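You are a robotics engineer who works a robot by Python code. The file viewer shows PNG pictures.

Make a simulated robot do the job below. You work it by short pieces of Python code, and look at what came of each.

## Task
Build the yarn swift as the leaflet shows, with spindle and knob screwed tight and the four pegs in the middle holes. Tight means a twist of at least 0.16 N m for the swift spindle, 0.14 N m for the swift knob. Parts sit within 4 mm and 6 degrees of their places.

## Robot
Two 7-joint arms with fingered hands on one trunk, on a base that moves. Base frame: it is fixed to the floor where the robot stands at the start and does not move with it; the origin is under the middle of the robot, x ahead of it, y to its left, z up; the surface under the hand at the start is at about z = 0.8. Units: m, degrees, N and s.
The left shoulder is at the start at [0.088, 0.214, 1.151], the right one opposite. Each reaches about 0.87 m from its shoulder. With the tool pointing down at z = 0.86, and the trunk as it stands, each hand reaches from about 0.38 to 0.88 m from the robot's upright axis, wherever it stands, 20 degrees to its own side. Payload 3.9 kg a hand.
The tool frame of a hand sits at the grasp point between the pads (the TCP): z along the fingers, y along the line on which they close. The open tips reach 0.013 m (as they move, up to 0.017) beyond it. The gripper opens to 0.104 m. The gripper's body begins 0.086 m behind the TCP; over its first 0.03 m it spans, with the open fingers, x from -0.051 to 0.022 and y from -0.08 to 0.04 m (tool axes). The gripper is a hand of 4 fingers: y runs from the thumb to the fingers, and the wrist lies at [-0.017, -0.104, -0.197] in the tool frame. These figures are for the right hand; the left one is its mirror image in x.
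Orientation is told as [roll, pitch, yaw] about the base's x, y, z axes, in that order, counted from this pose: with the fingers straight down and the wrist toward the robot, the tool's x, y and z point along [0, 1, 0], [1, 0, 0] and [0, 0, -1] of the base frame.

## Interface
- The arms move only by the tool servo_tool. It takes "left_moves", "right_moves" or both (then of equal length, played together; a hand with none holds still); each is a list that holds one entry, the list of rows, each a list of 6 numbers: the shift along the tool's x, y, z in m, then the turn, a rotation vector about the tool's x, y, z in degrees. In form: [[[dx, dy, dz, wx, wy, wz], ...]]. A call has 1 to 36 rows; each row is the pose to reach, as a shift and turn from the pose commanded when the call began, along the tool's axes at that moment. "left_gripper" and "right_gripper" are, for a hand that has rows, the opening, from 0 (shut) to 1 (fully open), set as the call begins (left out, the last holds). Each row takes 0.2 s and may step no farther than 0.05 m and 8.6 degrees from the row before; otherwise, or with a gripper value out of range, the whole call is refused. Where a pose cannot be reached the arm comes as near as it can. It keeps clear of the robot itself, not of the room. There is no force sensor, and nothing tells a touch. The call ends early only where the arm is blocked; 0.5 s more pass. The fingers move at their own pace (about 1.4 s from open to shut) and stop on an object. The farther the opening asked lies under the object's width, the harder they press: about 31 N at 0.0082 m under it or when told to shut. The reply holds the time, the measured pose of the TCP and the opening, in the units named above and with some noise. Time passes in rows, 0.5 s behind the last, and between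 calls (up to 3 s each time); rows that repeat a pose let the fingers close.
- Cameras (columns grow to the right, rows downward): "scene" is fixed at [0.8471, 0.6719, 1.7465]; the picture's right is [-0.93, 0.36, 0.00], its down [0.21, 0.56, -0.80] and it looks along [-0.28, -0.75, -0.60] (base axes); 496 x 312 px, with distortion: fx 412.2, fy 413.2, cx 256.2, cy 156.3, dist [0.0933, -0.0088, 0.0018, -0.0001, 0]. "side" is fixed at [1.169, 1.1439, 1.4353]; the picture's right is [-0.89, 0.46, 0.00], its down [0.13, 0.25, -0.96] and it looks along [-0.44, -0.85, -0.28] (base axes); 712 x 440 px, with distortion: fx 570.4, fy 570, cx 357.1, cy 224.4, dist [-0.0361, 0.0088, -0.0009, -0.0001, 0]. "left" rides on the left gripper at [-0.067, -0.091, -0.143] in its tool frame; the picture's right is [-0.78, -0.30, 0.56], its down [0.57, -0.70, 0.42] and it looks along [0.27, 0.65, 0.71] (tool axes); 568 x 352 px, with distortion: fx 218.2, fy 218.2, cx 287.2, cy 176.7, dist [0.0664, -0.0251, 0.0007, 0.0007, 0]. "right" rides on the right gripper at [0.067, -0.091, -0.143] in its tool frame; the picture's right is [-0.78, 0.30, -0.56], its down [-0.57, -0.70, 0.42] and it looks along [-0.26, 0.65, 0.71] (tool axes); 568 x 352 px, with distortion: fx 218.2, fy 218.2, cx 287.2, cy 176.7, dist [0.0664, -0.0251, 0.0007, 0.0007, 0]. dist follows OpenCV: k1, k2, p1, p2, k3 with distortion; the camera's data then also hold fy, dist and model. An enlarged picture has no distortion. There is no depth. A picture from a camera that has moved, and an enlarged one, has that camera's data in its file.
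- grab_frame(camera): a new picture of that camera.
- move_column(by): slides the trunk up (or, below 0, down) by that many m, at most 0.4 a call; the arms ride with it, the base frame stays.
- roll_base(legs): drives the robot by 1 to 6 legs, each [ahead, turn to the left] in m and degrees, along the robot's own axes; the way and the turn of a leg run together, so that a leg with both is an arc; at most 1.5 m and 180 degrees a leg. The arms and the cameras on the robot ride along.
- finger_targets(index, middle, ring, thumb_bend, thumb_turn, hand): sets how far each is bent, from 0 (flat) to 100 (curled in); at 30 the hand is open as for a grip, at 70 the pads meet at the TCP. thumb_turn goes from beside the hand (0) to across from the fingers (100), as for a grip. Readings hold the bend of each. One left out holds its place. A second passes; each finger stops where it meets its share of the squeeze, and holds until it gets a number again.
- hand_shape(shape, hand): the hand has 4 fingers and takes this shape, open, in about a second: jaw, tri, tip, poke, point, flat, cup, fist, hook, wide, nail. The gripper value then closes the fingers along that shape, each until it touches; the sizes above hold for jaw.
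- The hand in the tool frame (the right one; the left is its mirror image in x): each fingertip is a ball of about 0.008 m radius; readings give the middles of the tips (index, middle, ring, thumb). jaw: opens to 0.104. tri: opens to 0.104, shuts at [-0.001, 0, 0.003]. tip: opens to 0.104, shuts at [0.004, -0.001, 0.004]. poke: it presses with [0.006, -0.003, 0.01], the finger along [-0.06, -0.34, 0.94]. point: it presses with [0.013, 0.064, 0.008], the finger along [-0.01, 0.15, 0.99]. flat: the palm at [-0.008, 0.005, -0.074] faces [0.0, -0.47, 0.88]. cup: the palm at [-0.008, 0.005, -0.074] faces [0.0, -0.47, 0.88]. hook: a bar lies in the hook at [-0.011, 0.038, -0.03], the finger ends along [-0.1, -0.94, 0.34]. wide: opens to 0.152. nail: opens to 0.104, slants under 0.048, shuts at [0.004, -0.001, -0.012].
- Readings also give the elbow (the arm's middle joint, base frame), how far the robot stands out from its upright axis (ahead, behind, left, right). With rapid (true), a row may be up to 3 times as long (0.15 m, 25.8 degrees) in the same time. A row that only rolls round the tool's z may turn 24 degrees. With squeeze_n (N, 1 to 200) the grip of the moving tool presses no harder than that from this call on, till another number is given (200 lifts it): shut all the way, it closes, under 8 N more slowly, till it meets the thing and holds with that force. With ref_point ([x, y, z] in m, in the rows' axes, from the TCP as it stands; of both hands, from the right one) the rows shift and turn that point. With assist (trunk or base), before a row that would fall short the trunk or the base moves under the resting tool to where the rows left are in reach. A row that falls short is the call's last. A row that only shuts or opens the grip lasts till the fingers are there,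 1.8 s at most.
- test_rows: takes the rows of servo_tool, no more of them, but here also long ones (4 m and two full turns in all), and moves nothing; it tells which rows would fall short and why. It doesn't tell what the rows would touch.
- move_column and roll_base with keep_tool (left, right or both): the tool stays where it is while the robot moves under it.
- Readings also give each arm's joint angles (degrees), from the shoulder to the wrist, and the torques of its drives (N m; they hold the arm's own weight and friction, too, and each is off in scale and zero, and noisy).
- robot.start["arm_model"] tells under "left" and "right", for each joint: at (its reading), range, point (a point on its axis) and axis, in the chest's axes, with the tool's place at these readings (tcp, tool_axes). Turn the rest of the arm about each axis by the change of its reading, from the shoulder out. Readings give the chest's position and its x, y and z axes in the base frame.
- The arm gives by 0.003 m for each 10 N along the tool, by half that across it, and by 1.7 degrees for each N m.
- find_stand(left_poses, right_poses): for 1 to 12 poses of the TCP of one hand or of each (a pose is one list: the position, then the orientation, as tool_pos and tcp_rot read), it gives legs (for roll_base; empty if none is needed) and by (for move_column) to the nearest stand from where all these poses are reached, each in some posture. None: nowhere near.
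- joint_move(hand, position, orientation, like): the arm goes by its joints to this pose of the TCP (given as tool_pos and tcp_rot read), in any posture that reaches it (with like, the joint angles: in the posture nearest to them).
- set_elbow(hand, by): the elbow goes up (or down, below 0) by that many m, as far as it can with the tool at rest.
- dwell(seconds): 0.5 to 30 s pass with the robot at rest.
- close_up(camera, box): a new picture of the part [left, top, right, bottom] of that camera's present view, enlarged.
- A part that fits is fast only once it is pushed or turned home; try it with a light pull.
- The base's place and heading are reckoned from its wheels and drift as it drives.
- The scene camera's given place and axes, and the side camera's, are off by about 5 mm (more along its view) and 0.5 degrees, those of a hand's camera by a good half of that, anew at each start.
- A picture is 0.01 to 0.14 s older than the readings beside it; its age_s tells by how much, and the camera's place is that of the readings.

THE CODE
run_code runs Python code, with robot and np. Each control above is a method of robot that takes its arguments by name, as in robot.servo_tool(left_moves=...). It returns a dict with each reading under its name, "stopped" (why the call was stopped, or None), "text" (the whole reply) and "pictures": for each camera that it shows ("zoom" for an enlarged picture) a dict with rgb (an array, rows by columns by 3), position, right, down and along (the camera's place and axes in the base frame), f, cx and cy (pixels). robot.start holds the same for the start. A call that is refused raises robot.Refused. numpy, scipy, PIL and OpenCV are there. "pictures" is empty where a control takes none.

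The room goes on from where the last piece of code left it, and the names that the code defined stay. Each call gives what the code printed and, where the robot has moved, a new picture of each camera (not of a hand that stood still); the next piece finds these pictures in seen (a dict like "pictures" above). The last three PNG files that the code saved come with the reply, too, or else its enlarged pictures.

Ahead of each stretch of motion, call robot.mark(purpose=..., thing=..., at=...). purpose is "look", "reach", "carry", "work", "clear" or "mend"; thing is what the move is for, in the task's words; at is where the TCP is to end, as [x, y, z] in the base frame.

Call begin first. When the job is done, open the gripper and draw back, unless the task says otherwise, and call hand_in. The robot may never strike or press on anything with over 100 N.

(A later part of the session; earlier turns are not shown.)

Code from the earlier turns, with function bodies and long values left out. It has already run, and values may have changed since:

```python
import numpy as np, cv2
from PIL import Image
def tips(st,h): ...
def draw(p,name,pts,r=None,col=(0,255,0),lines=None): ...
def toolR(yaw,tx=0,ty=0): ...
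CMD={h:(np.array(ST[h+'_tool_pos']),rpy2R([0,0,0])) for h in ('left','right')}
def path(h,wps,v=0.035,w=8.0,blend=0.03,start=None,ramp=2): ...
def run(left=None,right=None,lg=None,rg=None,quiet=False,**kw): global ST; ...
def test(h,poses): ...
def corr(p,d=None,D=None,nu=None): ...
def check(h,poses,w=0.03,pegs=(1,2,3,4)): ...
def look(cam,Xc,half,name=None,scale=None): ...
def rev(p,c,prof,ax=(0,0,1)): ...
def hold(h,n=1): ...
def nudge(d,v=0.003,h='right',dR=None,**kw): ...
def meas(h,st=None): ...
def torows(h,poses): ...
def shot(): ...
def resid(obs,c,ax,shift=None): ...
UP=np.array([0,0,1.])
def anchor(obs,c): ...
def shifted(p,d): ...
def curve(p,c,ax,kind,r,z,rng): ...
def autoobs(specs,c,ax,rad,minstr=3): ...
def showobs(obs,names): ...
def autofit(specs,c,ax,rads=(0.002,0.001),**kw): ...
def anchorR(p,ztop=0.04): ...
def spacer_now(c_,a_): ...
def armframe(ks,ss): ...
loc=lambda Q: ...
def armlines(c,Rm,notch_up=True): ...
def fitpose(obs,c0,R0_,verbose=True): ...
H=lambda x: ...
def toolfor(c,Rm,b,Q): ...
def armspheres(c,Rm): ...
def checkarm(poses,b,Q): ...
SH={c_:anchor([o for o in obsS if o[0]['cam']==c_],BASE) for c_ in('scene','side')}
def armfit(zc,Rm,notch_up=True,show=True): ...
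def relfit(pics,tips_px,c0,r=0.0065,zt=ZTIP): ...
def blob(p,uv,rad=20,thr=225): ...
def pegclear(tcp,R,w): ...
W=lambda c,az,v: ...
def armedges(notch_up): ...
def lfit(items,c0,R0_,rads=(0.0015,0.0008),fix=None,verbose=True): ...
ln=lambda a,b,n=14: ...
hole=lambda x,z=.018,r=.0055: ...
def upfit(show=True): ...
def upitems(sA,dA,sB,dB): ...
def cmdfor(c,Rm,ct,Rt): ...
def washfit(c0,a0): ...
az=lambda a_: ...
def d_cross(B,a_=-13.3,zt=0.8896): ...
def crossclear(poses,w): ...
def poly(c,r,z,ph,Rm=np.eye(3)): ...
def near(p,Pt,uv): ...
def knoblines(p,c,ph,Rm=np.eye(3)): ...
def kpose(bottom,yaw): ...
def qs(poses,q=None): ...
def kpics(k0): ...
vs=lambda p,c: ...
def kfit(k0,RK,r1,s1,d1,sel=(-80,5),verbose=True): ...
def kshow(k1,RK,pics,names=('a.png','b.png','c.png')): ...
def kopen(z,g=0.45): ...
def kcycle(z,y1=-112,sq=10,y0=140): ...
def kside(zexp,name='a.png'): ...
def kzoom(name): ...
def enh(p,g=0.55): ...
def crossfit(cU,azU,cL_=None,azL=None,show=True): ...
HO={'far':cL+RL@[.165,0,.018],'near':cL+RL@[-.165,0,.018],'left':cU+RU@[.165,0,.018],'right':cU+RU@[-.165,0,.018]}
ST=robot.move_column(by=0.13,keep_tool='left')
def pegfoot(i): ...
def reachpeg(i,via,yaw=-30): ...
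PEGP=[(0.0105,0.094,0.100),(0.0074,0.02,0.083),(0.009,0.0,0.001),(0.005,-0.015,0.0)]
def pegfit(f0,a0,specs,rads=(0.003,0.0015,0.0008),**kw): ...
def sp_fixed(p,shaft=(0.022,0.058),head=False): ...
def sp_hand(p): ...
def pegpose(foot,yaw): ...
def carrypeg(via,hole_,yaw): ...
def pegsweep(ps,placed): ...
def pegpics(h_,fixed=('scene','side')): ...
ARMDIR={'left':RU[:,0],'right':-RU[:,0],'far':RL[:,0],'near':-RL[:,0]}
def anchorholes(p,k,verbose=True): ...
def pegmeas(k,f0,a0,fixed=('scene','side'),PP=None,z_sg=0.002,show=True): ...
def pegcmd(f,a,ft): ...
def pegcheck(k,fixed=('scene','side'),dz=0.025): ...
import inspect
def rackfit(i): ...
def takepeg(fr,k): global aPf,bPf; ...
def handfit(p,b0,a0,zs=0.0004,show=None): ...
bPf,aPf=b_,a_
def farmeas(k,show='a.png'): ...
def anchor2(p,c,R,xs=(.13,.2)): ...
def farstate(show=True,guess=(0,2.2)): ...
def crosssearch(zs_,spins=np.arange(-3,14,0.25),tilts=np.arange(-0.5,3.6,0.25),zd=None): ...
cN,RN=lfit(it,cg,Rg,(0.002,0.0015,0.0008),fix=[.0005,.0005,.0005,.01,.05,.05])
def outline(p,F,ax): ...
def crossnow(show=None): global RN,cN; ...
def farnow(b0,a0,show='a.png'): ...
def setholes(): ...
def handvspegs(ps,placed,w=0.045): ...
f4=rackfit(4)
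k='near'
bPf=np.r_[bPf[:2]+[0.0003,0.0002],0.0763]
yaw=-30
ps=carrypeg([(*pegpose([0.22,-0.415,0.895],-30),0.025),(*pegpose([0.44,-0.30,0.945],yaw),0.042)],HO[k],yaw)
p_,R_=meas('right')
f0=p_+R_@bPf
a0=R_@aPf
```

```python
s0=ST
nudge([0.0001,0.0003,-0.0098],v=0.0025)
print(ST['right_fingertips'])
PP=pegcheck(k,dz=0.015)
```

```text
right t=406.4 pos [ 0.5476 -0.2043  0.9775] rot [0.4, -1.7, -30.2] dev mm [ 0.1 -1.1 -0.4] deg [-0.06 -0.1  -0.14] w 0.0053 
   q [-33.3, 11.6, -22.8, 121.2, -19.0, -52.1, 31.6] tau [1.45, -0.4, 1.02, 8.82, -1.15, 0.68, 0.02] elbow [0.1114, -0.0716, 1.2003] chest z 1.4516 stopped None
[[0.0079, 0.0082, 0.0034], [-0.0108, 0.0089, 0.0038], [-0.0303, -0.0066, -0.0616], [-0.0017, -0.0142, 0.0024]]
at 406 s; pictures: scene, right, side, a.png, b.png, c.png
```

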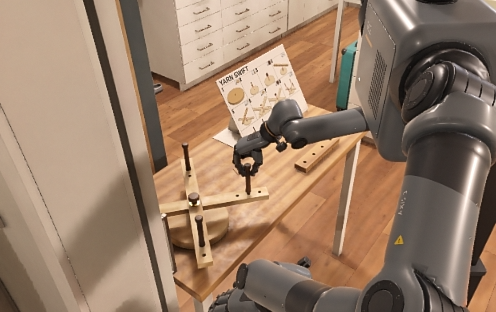

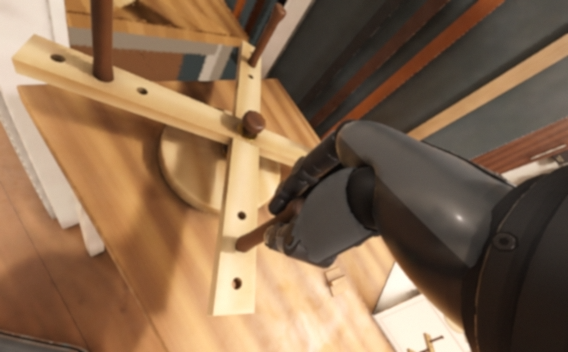

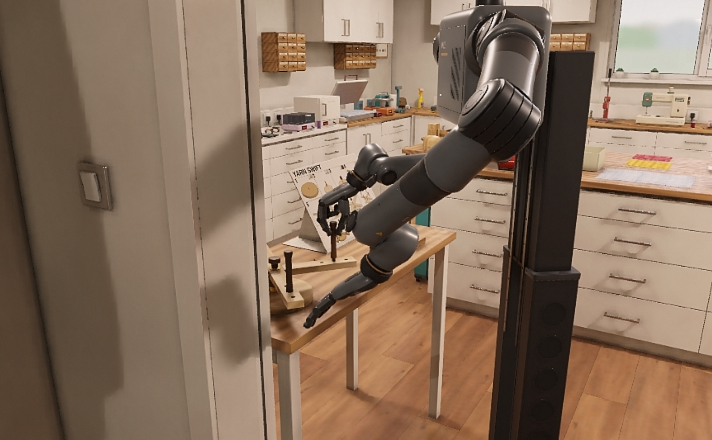

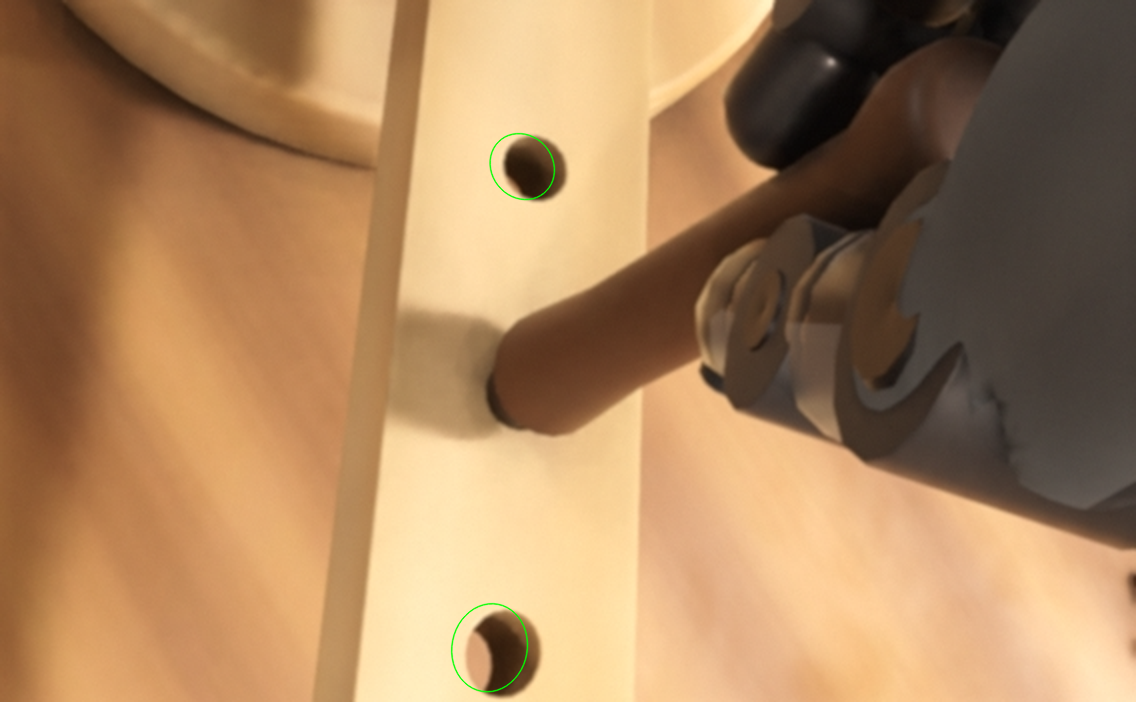

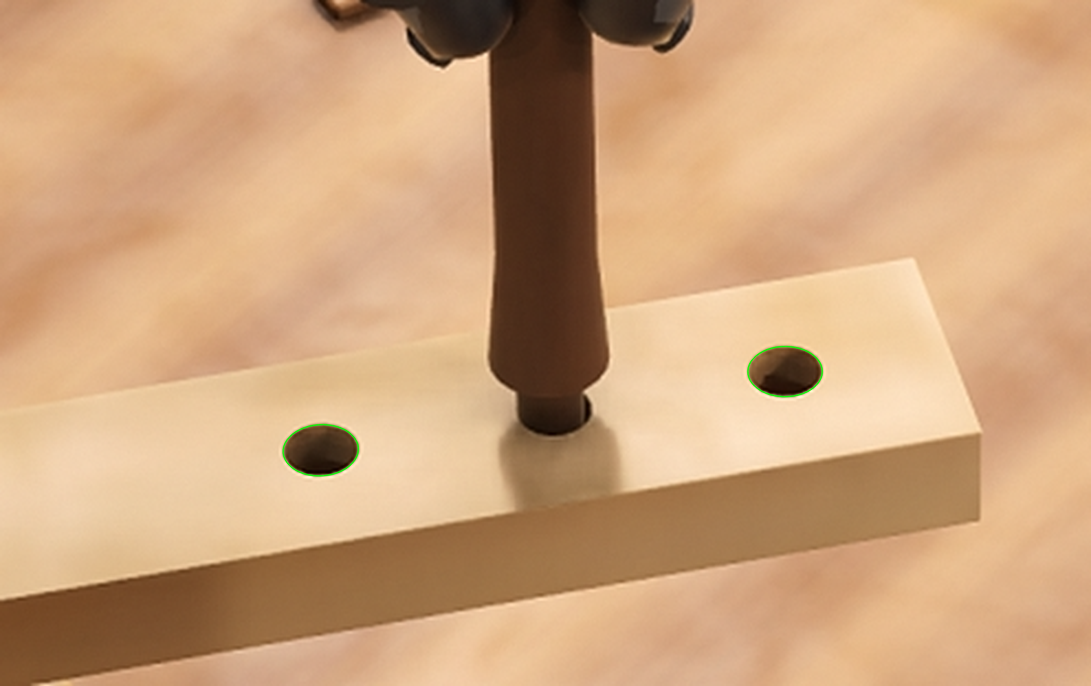

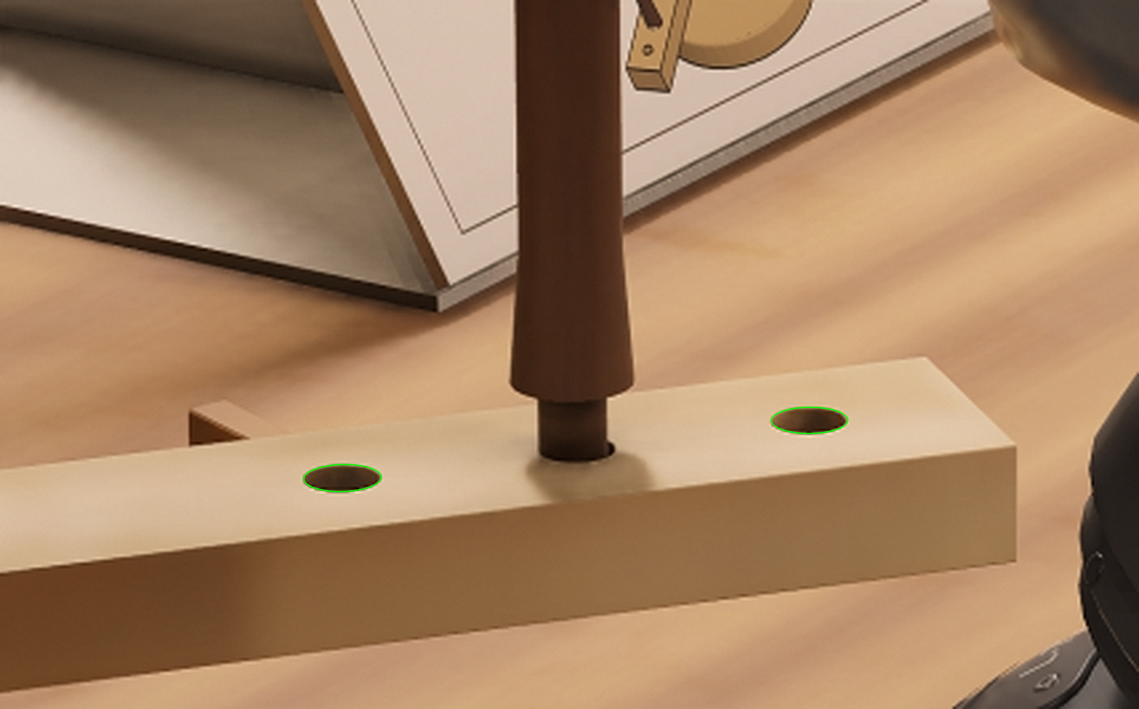

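```python
pc,Rc=CMD['right']
run(right=path('right',[(pc+[-0.0009,0,-0.002],Rc,0.0015),(pc+[-0.001,0,-0.0103],Rc,0.003)],ramp=1))
print(ST['right_fingertips'])
PP=pegcheck(k,dz=0.015)
```

```text
right t=408.1 pos [ 0.5466 -0.2038  0.9676] rot [0.4, -1.7, -30.2] dev mm [ 0.1 -0.5  0.1] deg [-0.01 -0.15 -0.12] w 0.0051 
   q [-33.3, 11.4, -22.7, 119.5, -19.4, -50.5, 32.0] tau [0.68, -0.11, 0.96, 8.67, -1.12, 0.73, 0.09] elbow [0.1103, -0.0716, 1.2028] chest z 1.4516 stopped None
[[0.0079, 0.0082, 0.0034], [-0.0111, 0.0094, 0.0046], [-0.0291, -0.006, -0.0573], [0.0001, -0.0154, 0.0033]]
at 408 s; pictures: scene, right, side, a.png, b.png, c.png
```

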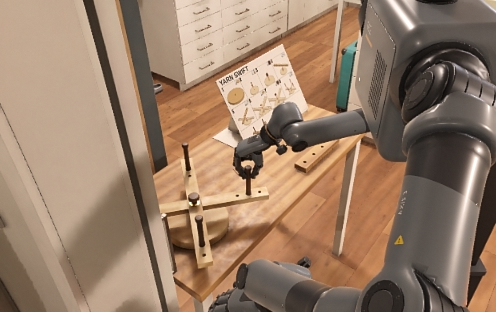

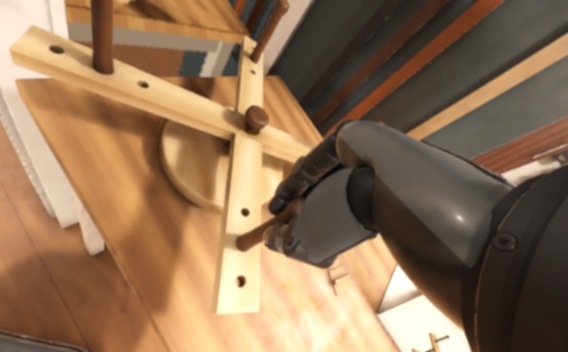

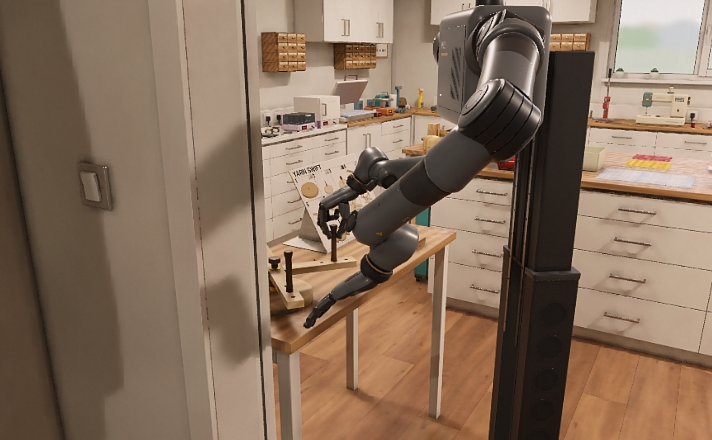

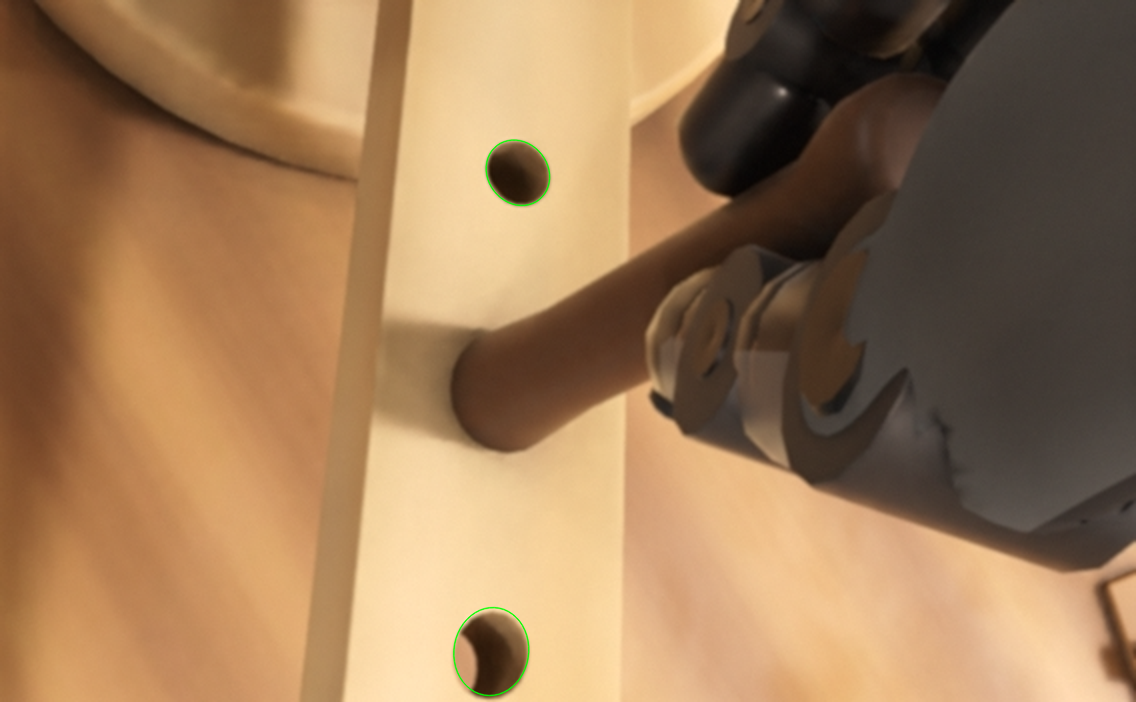

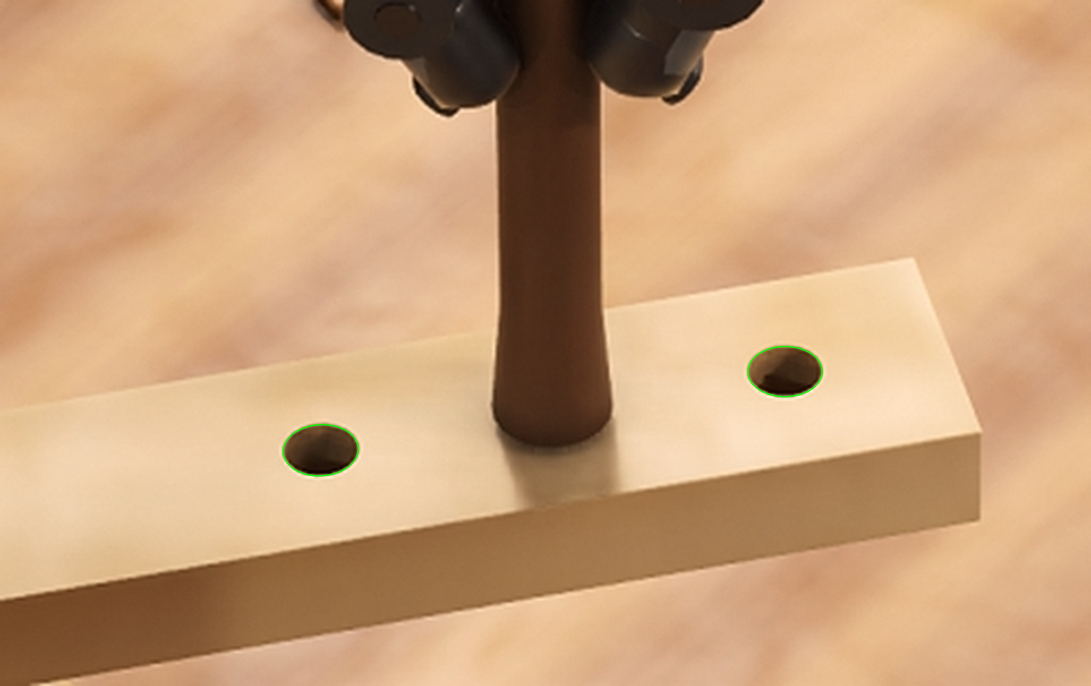

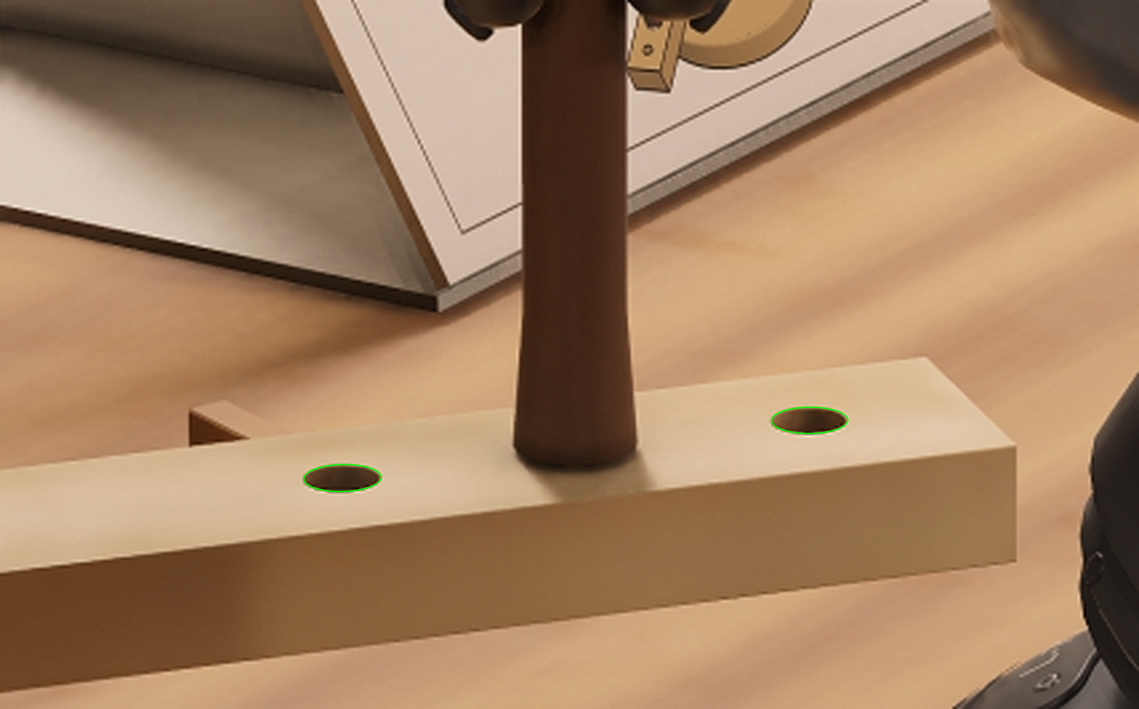

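```python
robot.mark(purpose='clear',thing='peg',at=list(CMD['right'][0]))
run(right=hold('right'),rg=0.42)
PP=pegcheck(k,dz=0.04)
pc,Rc=CMD['right']
ps=path('right',[(pc+[0,0,0.035],Rc,0.014),(pc+[-0.002,0,0.07],Rc,0.02),(np.array([0.44,-0.27,1.08]),toolR(-30,-1.5),0.035)],ramp=2)
check('right',ps,0.1,()) if False else None
handvspegs(ps,['left','right','far','near'],0.045); print(qs(ps)[::3].round(),qs(ps)[-1].round()); test('right',ps)
TL=tips(ST,'left'); print(TL, ST['left_tool_pos'])
end=HO['left']+ARMDIR['left']*0.06; print(np.linalg.norm(TL-end,axis=1))
```

```text
right t=409.7 pos [ 0.5466 -0.2037  0.9677] rot [0.4, -1.7, -30.2] dev mm [ 0.1 -0.4  0.2] deg [-0.01 -0.16 -0.12] w 0.0426 
   q [-33.3, 11.4, -22.7, 119.5, -19.4, -50.5, 32.0] tau [0.99, 0.16, 1.28, 8.07, -1.12, 0.73, -0.01] elbow [0.1103, -0.0716, 1.2028] chest z 1.4516 stopped None
{'left': (np.float64(0.187), 0), 'right': (np.float64(0.158), 0), 'far': (np.float64(0.263), 0), 'near': (np.float64(0.008), 0)}
[[-33.  12. -23. 120. -19. -51.  32.   0.]
 [-33.  15. -24. 128. -17. -58.  32.   0.]
 [-42.  21. -17. 140.  -8. -60.  29.   0.]
 [-63.  85.  -3. 141. -17. -41.  95.  10.]] [-63.  85.  -3. 141. -17. -41.  95.  10.]
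every row is in reach
right fingertips at the last pose, as now bent (base frame): [[0.47, -0.277, 1.077], [0.461, -0.295, 1.077], [0.418, -0.292, 1.134], [0.414, -0.254, 1.076]]
[[0.732  0.1222 0.907 ]
 [0.7552 0.1363 0.8974]
 [0.772  0.1573 0.9056]
 [0.6933 0.1255 0.9391]] [0.6819, 0.1969, 0.8979]
[0.1249 0.139  0.1631 0.1433]
at 410 s; pictures: scene, right, side, a.png, b.png, c.png
```

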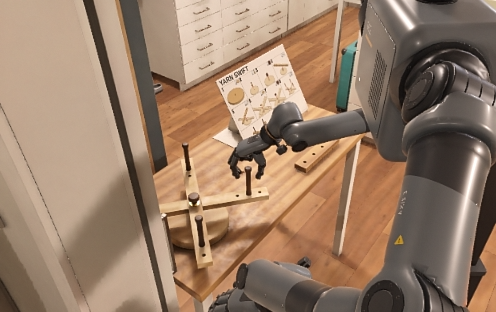

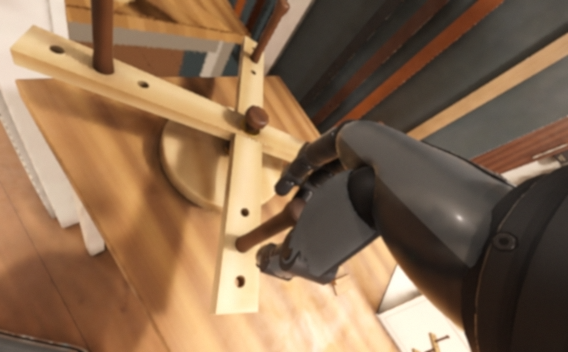

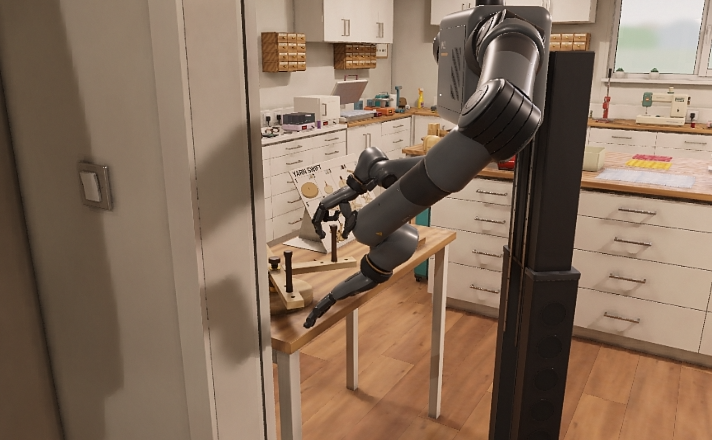

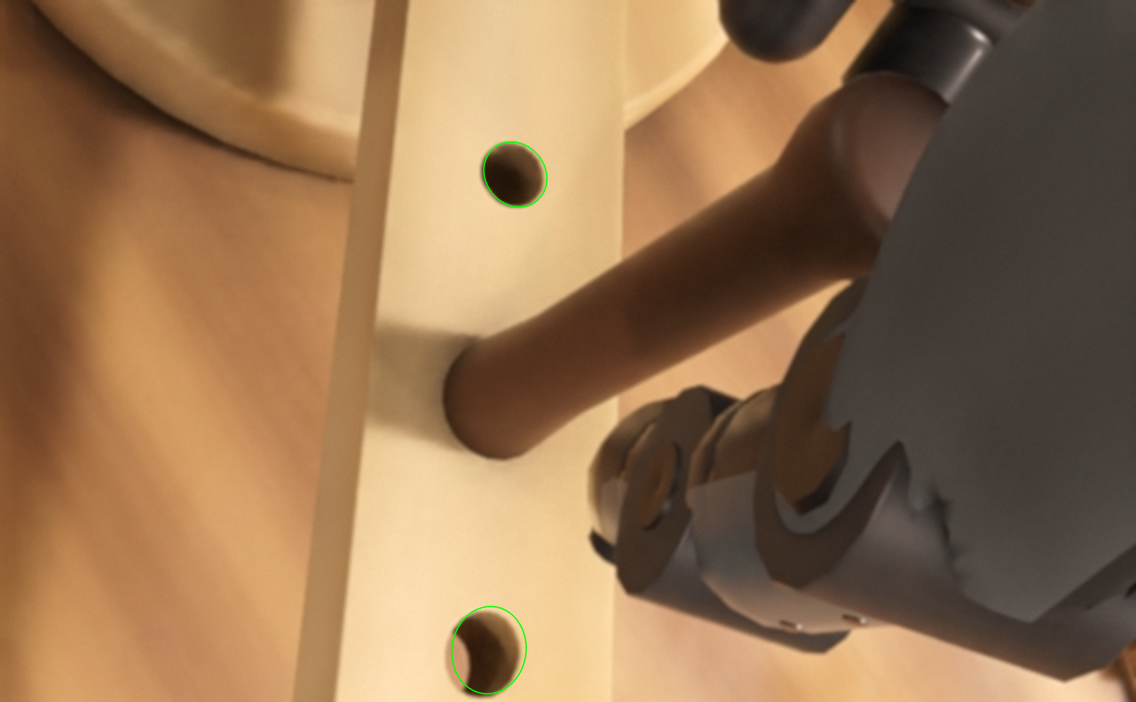

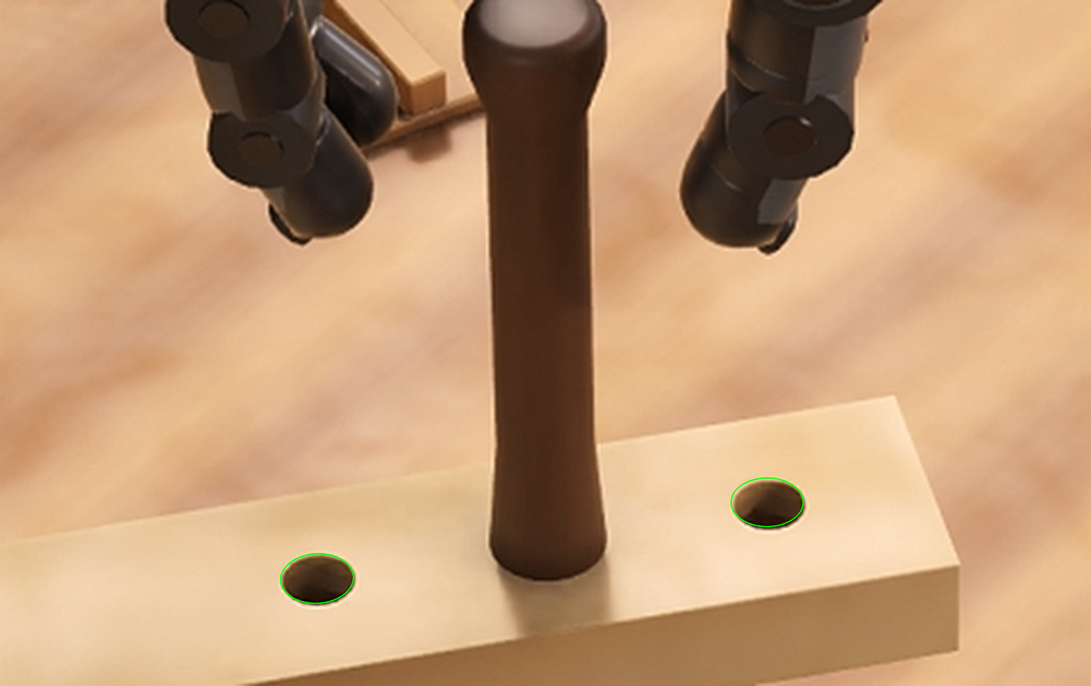

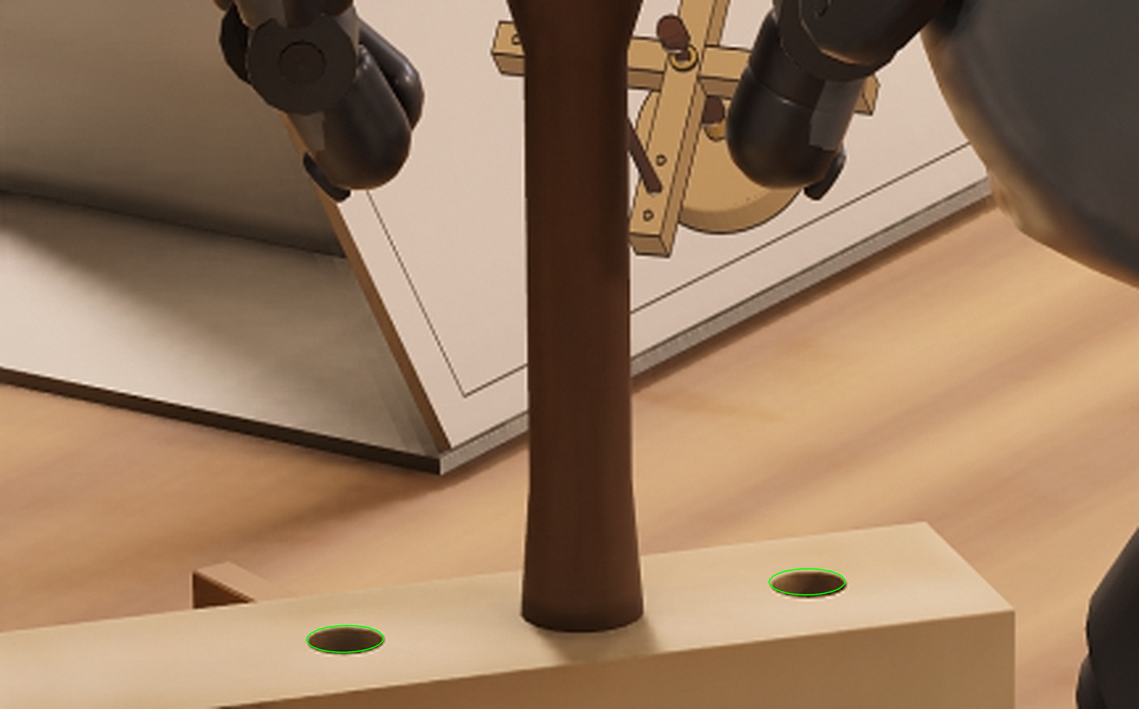

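```python
ps=path('right',[(pc+[0,0,0.035],Rc,0.014),(pc+[0,-0.002,0.066],Rc,0.02),(np.array([0.44,-0.355,1.04]),toolR(-30,-1.5),0.035)],ramp=2)
check('right',ps,0.05,(4,)); handvspegs(ps[4:],['left','right','far','near'],0.045); Q=qs(ps); print(Q[::3].round(),Q[-1].round())
r=robot.test_rows(right_moves=[torows('right',ps)]); print(r['text'])
if 'every row is in reach' in r['text'] and Q[:,3].max()<141 and Q[:,7].max()<1:
    robot.mark(purpose='clear',thing='yarn swift',at=list(ps[-1][0]))
    run(right=ps)
    C3=np.r_[cN[:2],0.91]
    draw(corr(look('right',C3,0.24)),'a.png',None); draw(shifted(look('scene',C3,0.24),SH['scene']),'b.png',None); draw(shifted(look('side',C3+[-0.05,0,0],0.14),SH['side']),'c.png',None)
```

```text
rows 12 min clearance leaflet/pegs/wardrobe [0.184 0.317 0.292] at rows [11 11 11] ik err 0.0001 q end [-45.  33.   5. 133.  20. -48.  19.]
{'left': (np.float64(0.201), 0), 'right': (np.float64(0.17), 0), 'far': (np.float64(0.273), 0), 'near': (np.float64(0.027), 0)}
[[-33.  12. -23. 120. -19. -51.  32.   0.]
 [-33.  15. -23. 127. -17. -58.  32.   0.]
 [-37.  21. -16. 134.  -7. -58.  29.   0.]
 [-43.  30.  -0. 134.  13. -51.  22.   0.]] [-45.  33.   5. 133.  20. -48.  19.   0.]
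every row is in reach
right fingertips at the last pose, as now bent (base frame): [[0.47, -0.362, 1.037], [0.461, -0.38, 1.037], [0.418, -0.377, 1.094], [0.413, -0.339, 1.036]]
right t=412.6 pos [ 0.4398 -0.3546  1.0387] rot [0.3, -1.6, -30.0] dev mm [-0.2  0.4 -1.3] deg [ 0.21 -0.26  0.02] w 0.0434 
   q [-45.0, 30.8, 5.0, 132.7, 19.8, -48.7, 17.5] tau [-0.36, 4.7, 5.28, 7.21, -1.14, 0.76, 0.09] elbow [0.0331, -0.1436, 1.2693] chest z 1.4513 stopped None
at 413 s; pictures: scene, right, side, a.png, b.png, c.png
```

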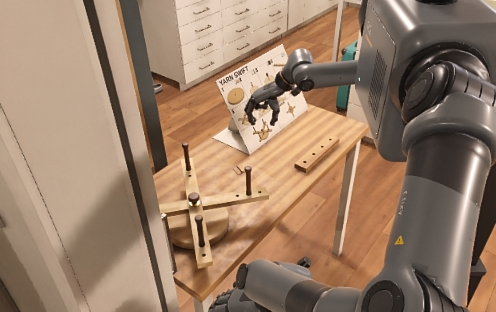

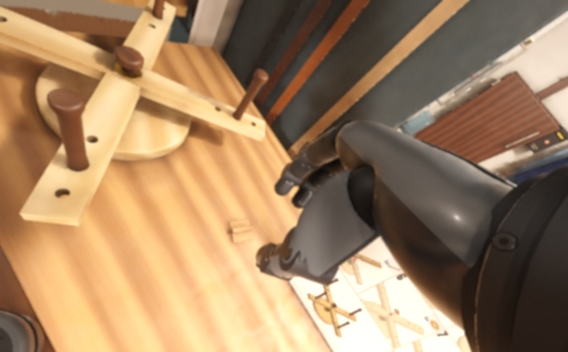

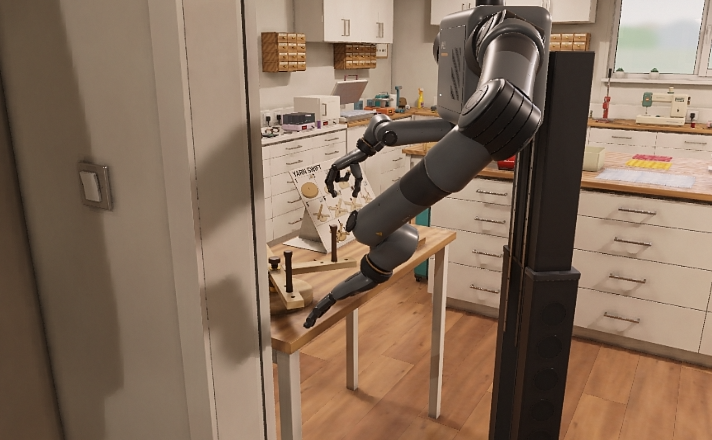

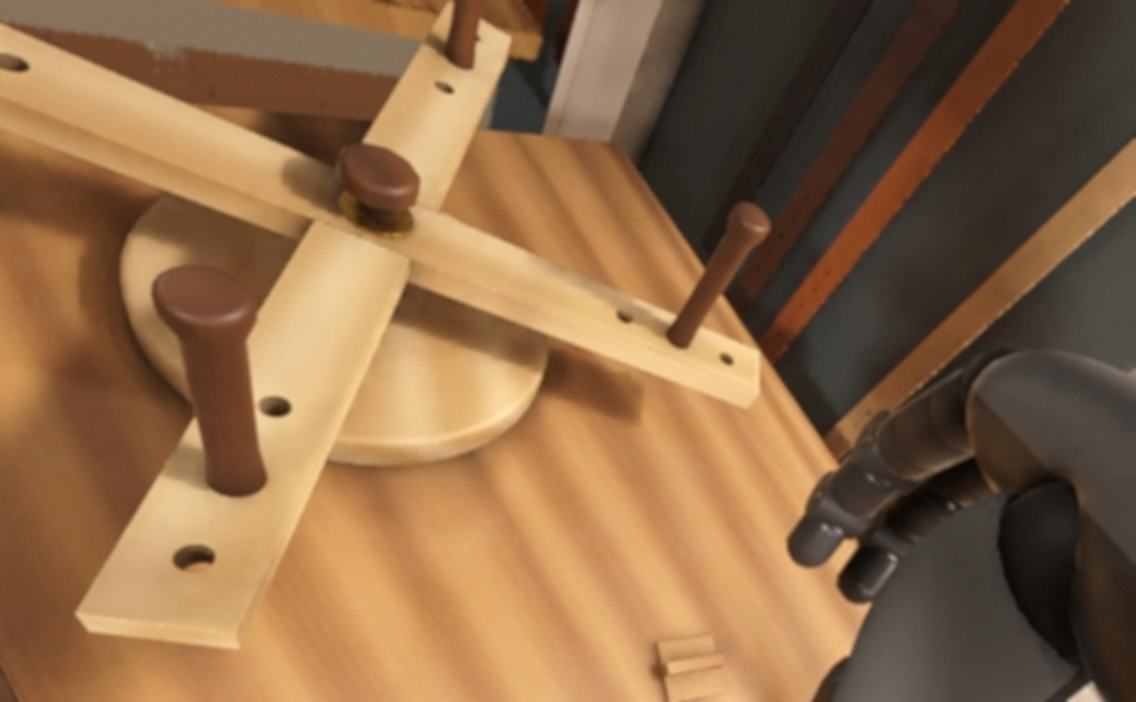

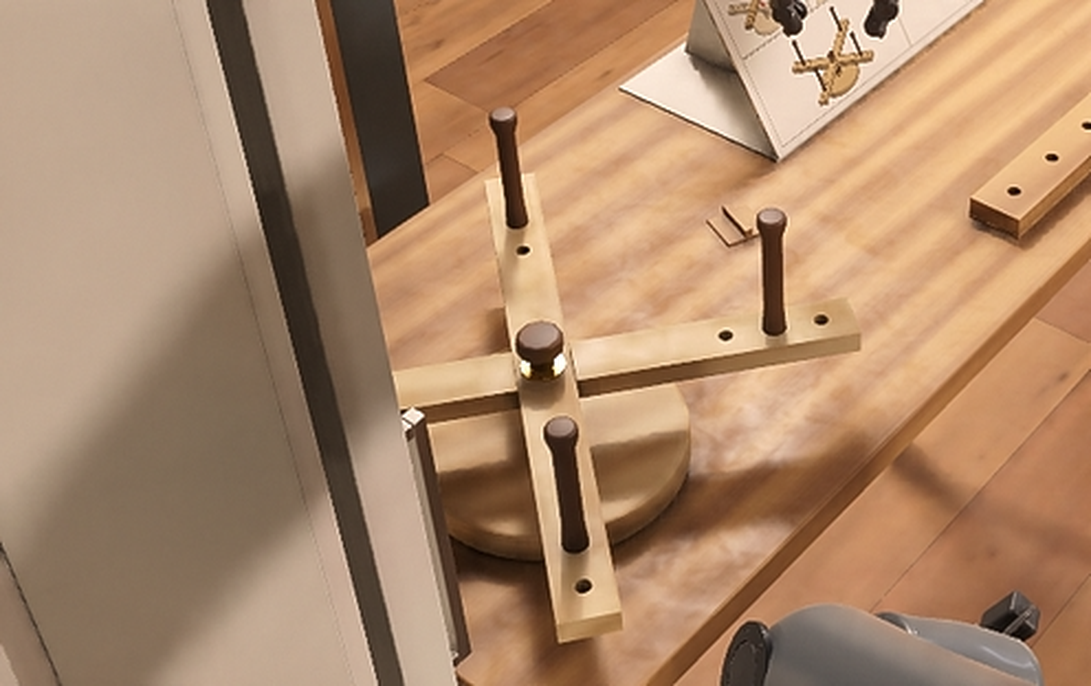

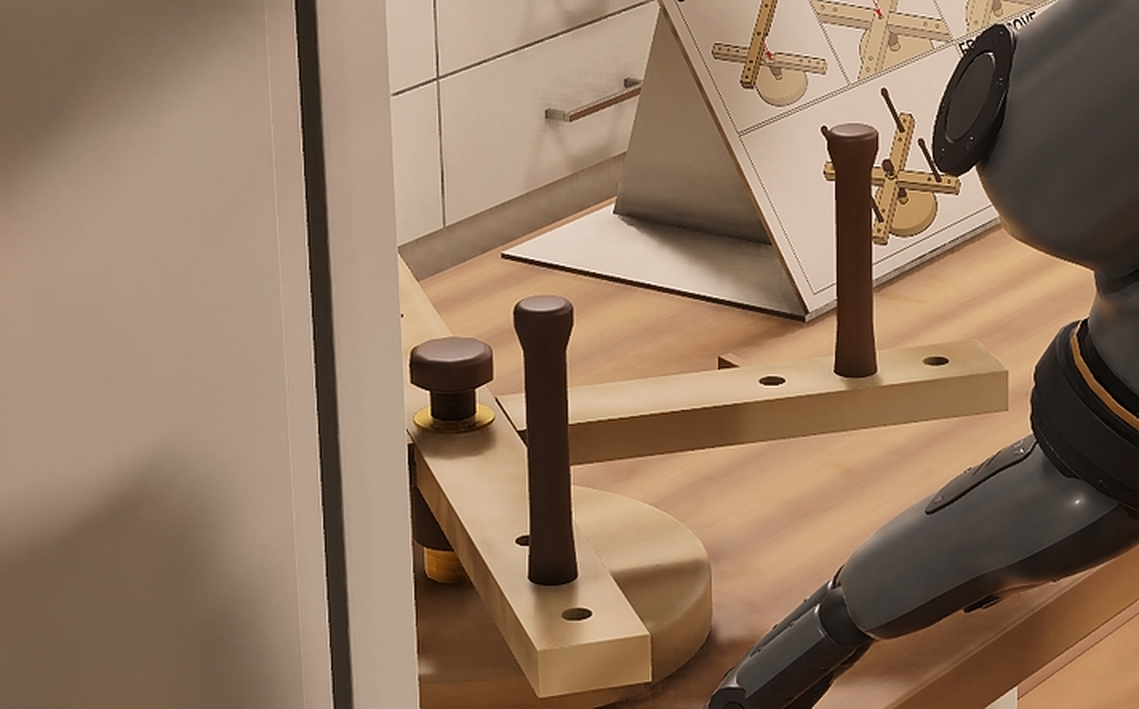

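```python
import io,contextlib
for k_ in ('left','near','right'):
    h_=HO[k_]; P=[shifted(look('scene',h_+[0,0,0.04],0.06),SH['scene'])]
    if k_!='right': P.append(shifted(look('side',h_+[0,0,0.04],0.06),SH['side']))
    if k_!='left': P.append(corr(look('right',h_+[0,0,0.04],0.06)))
    sp=[]
    for p in P: sp+=[(p,'sil',0.0074,(0.024,0.078),sg) for sg in(-1,1)]+[(p,'ring',0.009,0.0003,(-70,70))]
    with contextlib.redirect_stdout(io.StringIO()): f,a,ob=pegfit(h_,UP,sp,tilt_sg=0.1,z_sg=0.004)
    print(k_,'foot-hole mm',((f-h_)*1000).round(1),'lean deg %.1f'%np.degrees(np.arccos(a[2])),'radius %.4f'%np.linalg.norm(f[:2]-cN[:2]))
p=corr(look('right',HO['far']+[0,0,0.015],0.06)); draw(p,'a.png',None,lines=rev(p,HO['far'],PEGP,UP))
now=robot.grab_frame(camera='scene')['pictures']['scene']['rgb']; st=robot.start['pictures']['scene']['rgb']
box=(150,30,380,300)
A=Image.fromarray(st).crop(box).resize((690,810),Image.LANCZOS); B=Image.fromarray(now).crop(box).resize((690,810),Image.LANCZOS)
W=Image.new('RGB',(1380,810)); W.paste(A,(0,0)); W.paste(B,(690,0)); W.save('b.png')
z=shifted(look('side',np.r_[cN[:2],0.875],0.055),SH['side']); draw(z,'c.png',None)
```

```text
left foot-hole mm [-0.7 -1.  -0.3] lean deg 0.4 radius 0.1639
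near foot-hole mm [-0.8 -0.1 -0.7] lean deg 0.5 radius 0.1658
right foot-hole mm [ 0.4 -1.8 -0.6] lean deg 0.2 radius 0.1667
at 413 s; pictures: a.png, b.png, c.png
```

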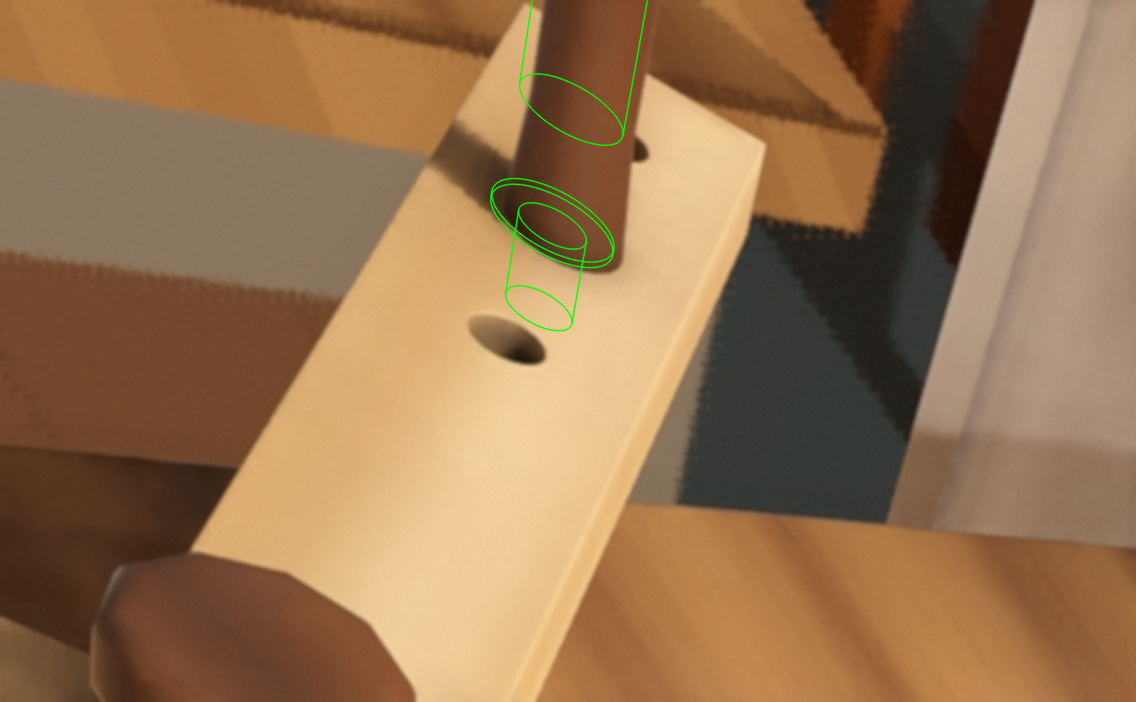

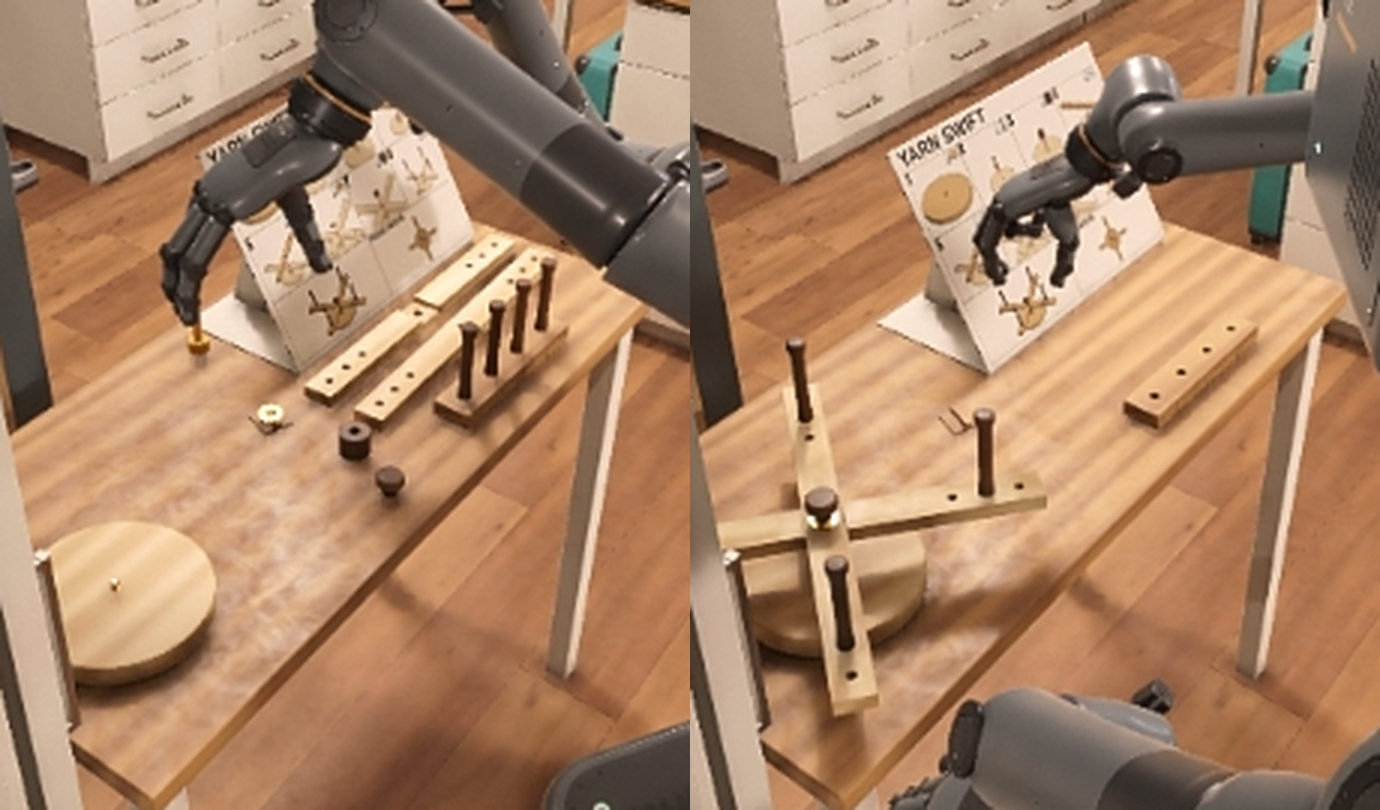

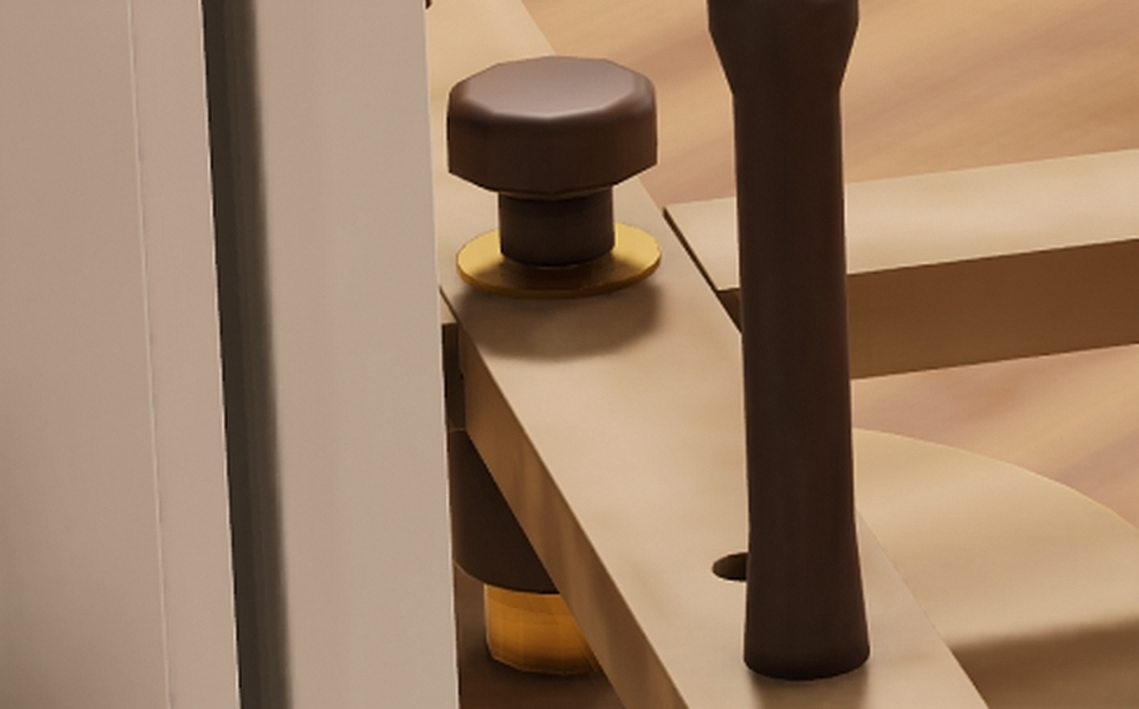

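Request:
hand_in()

```text
Handed in.
```

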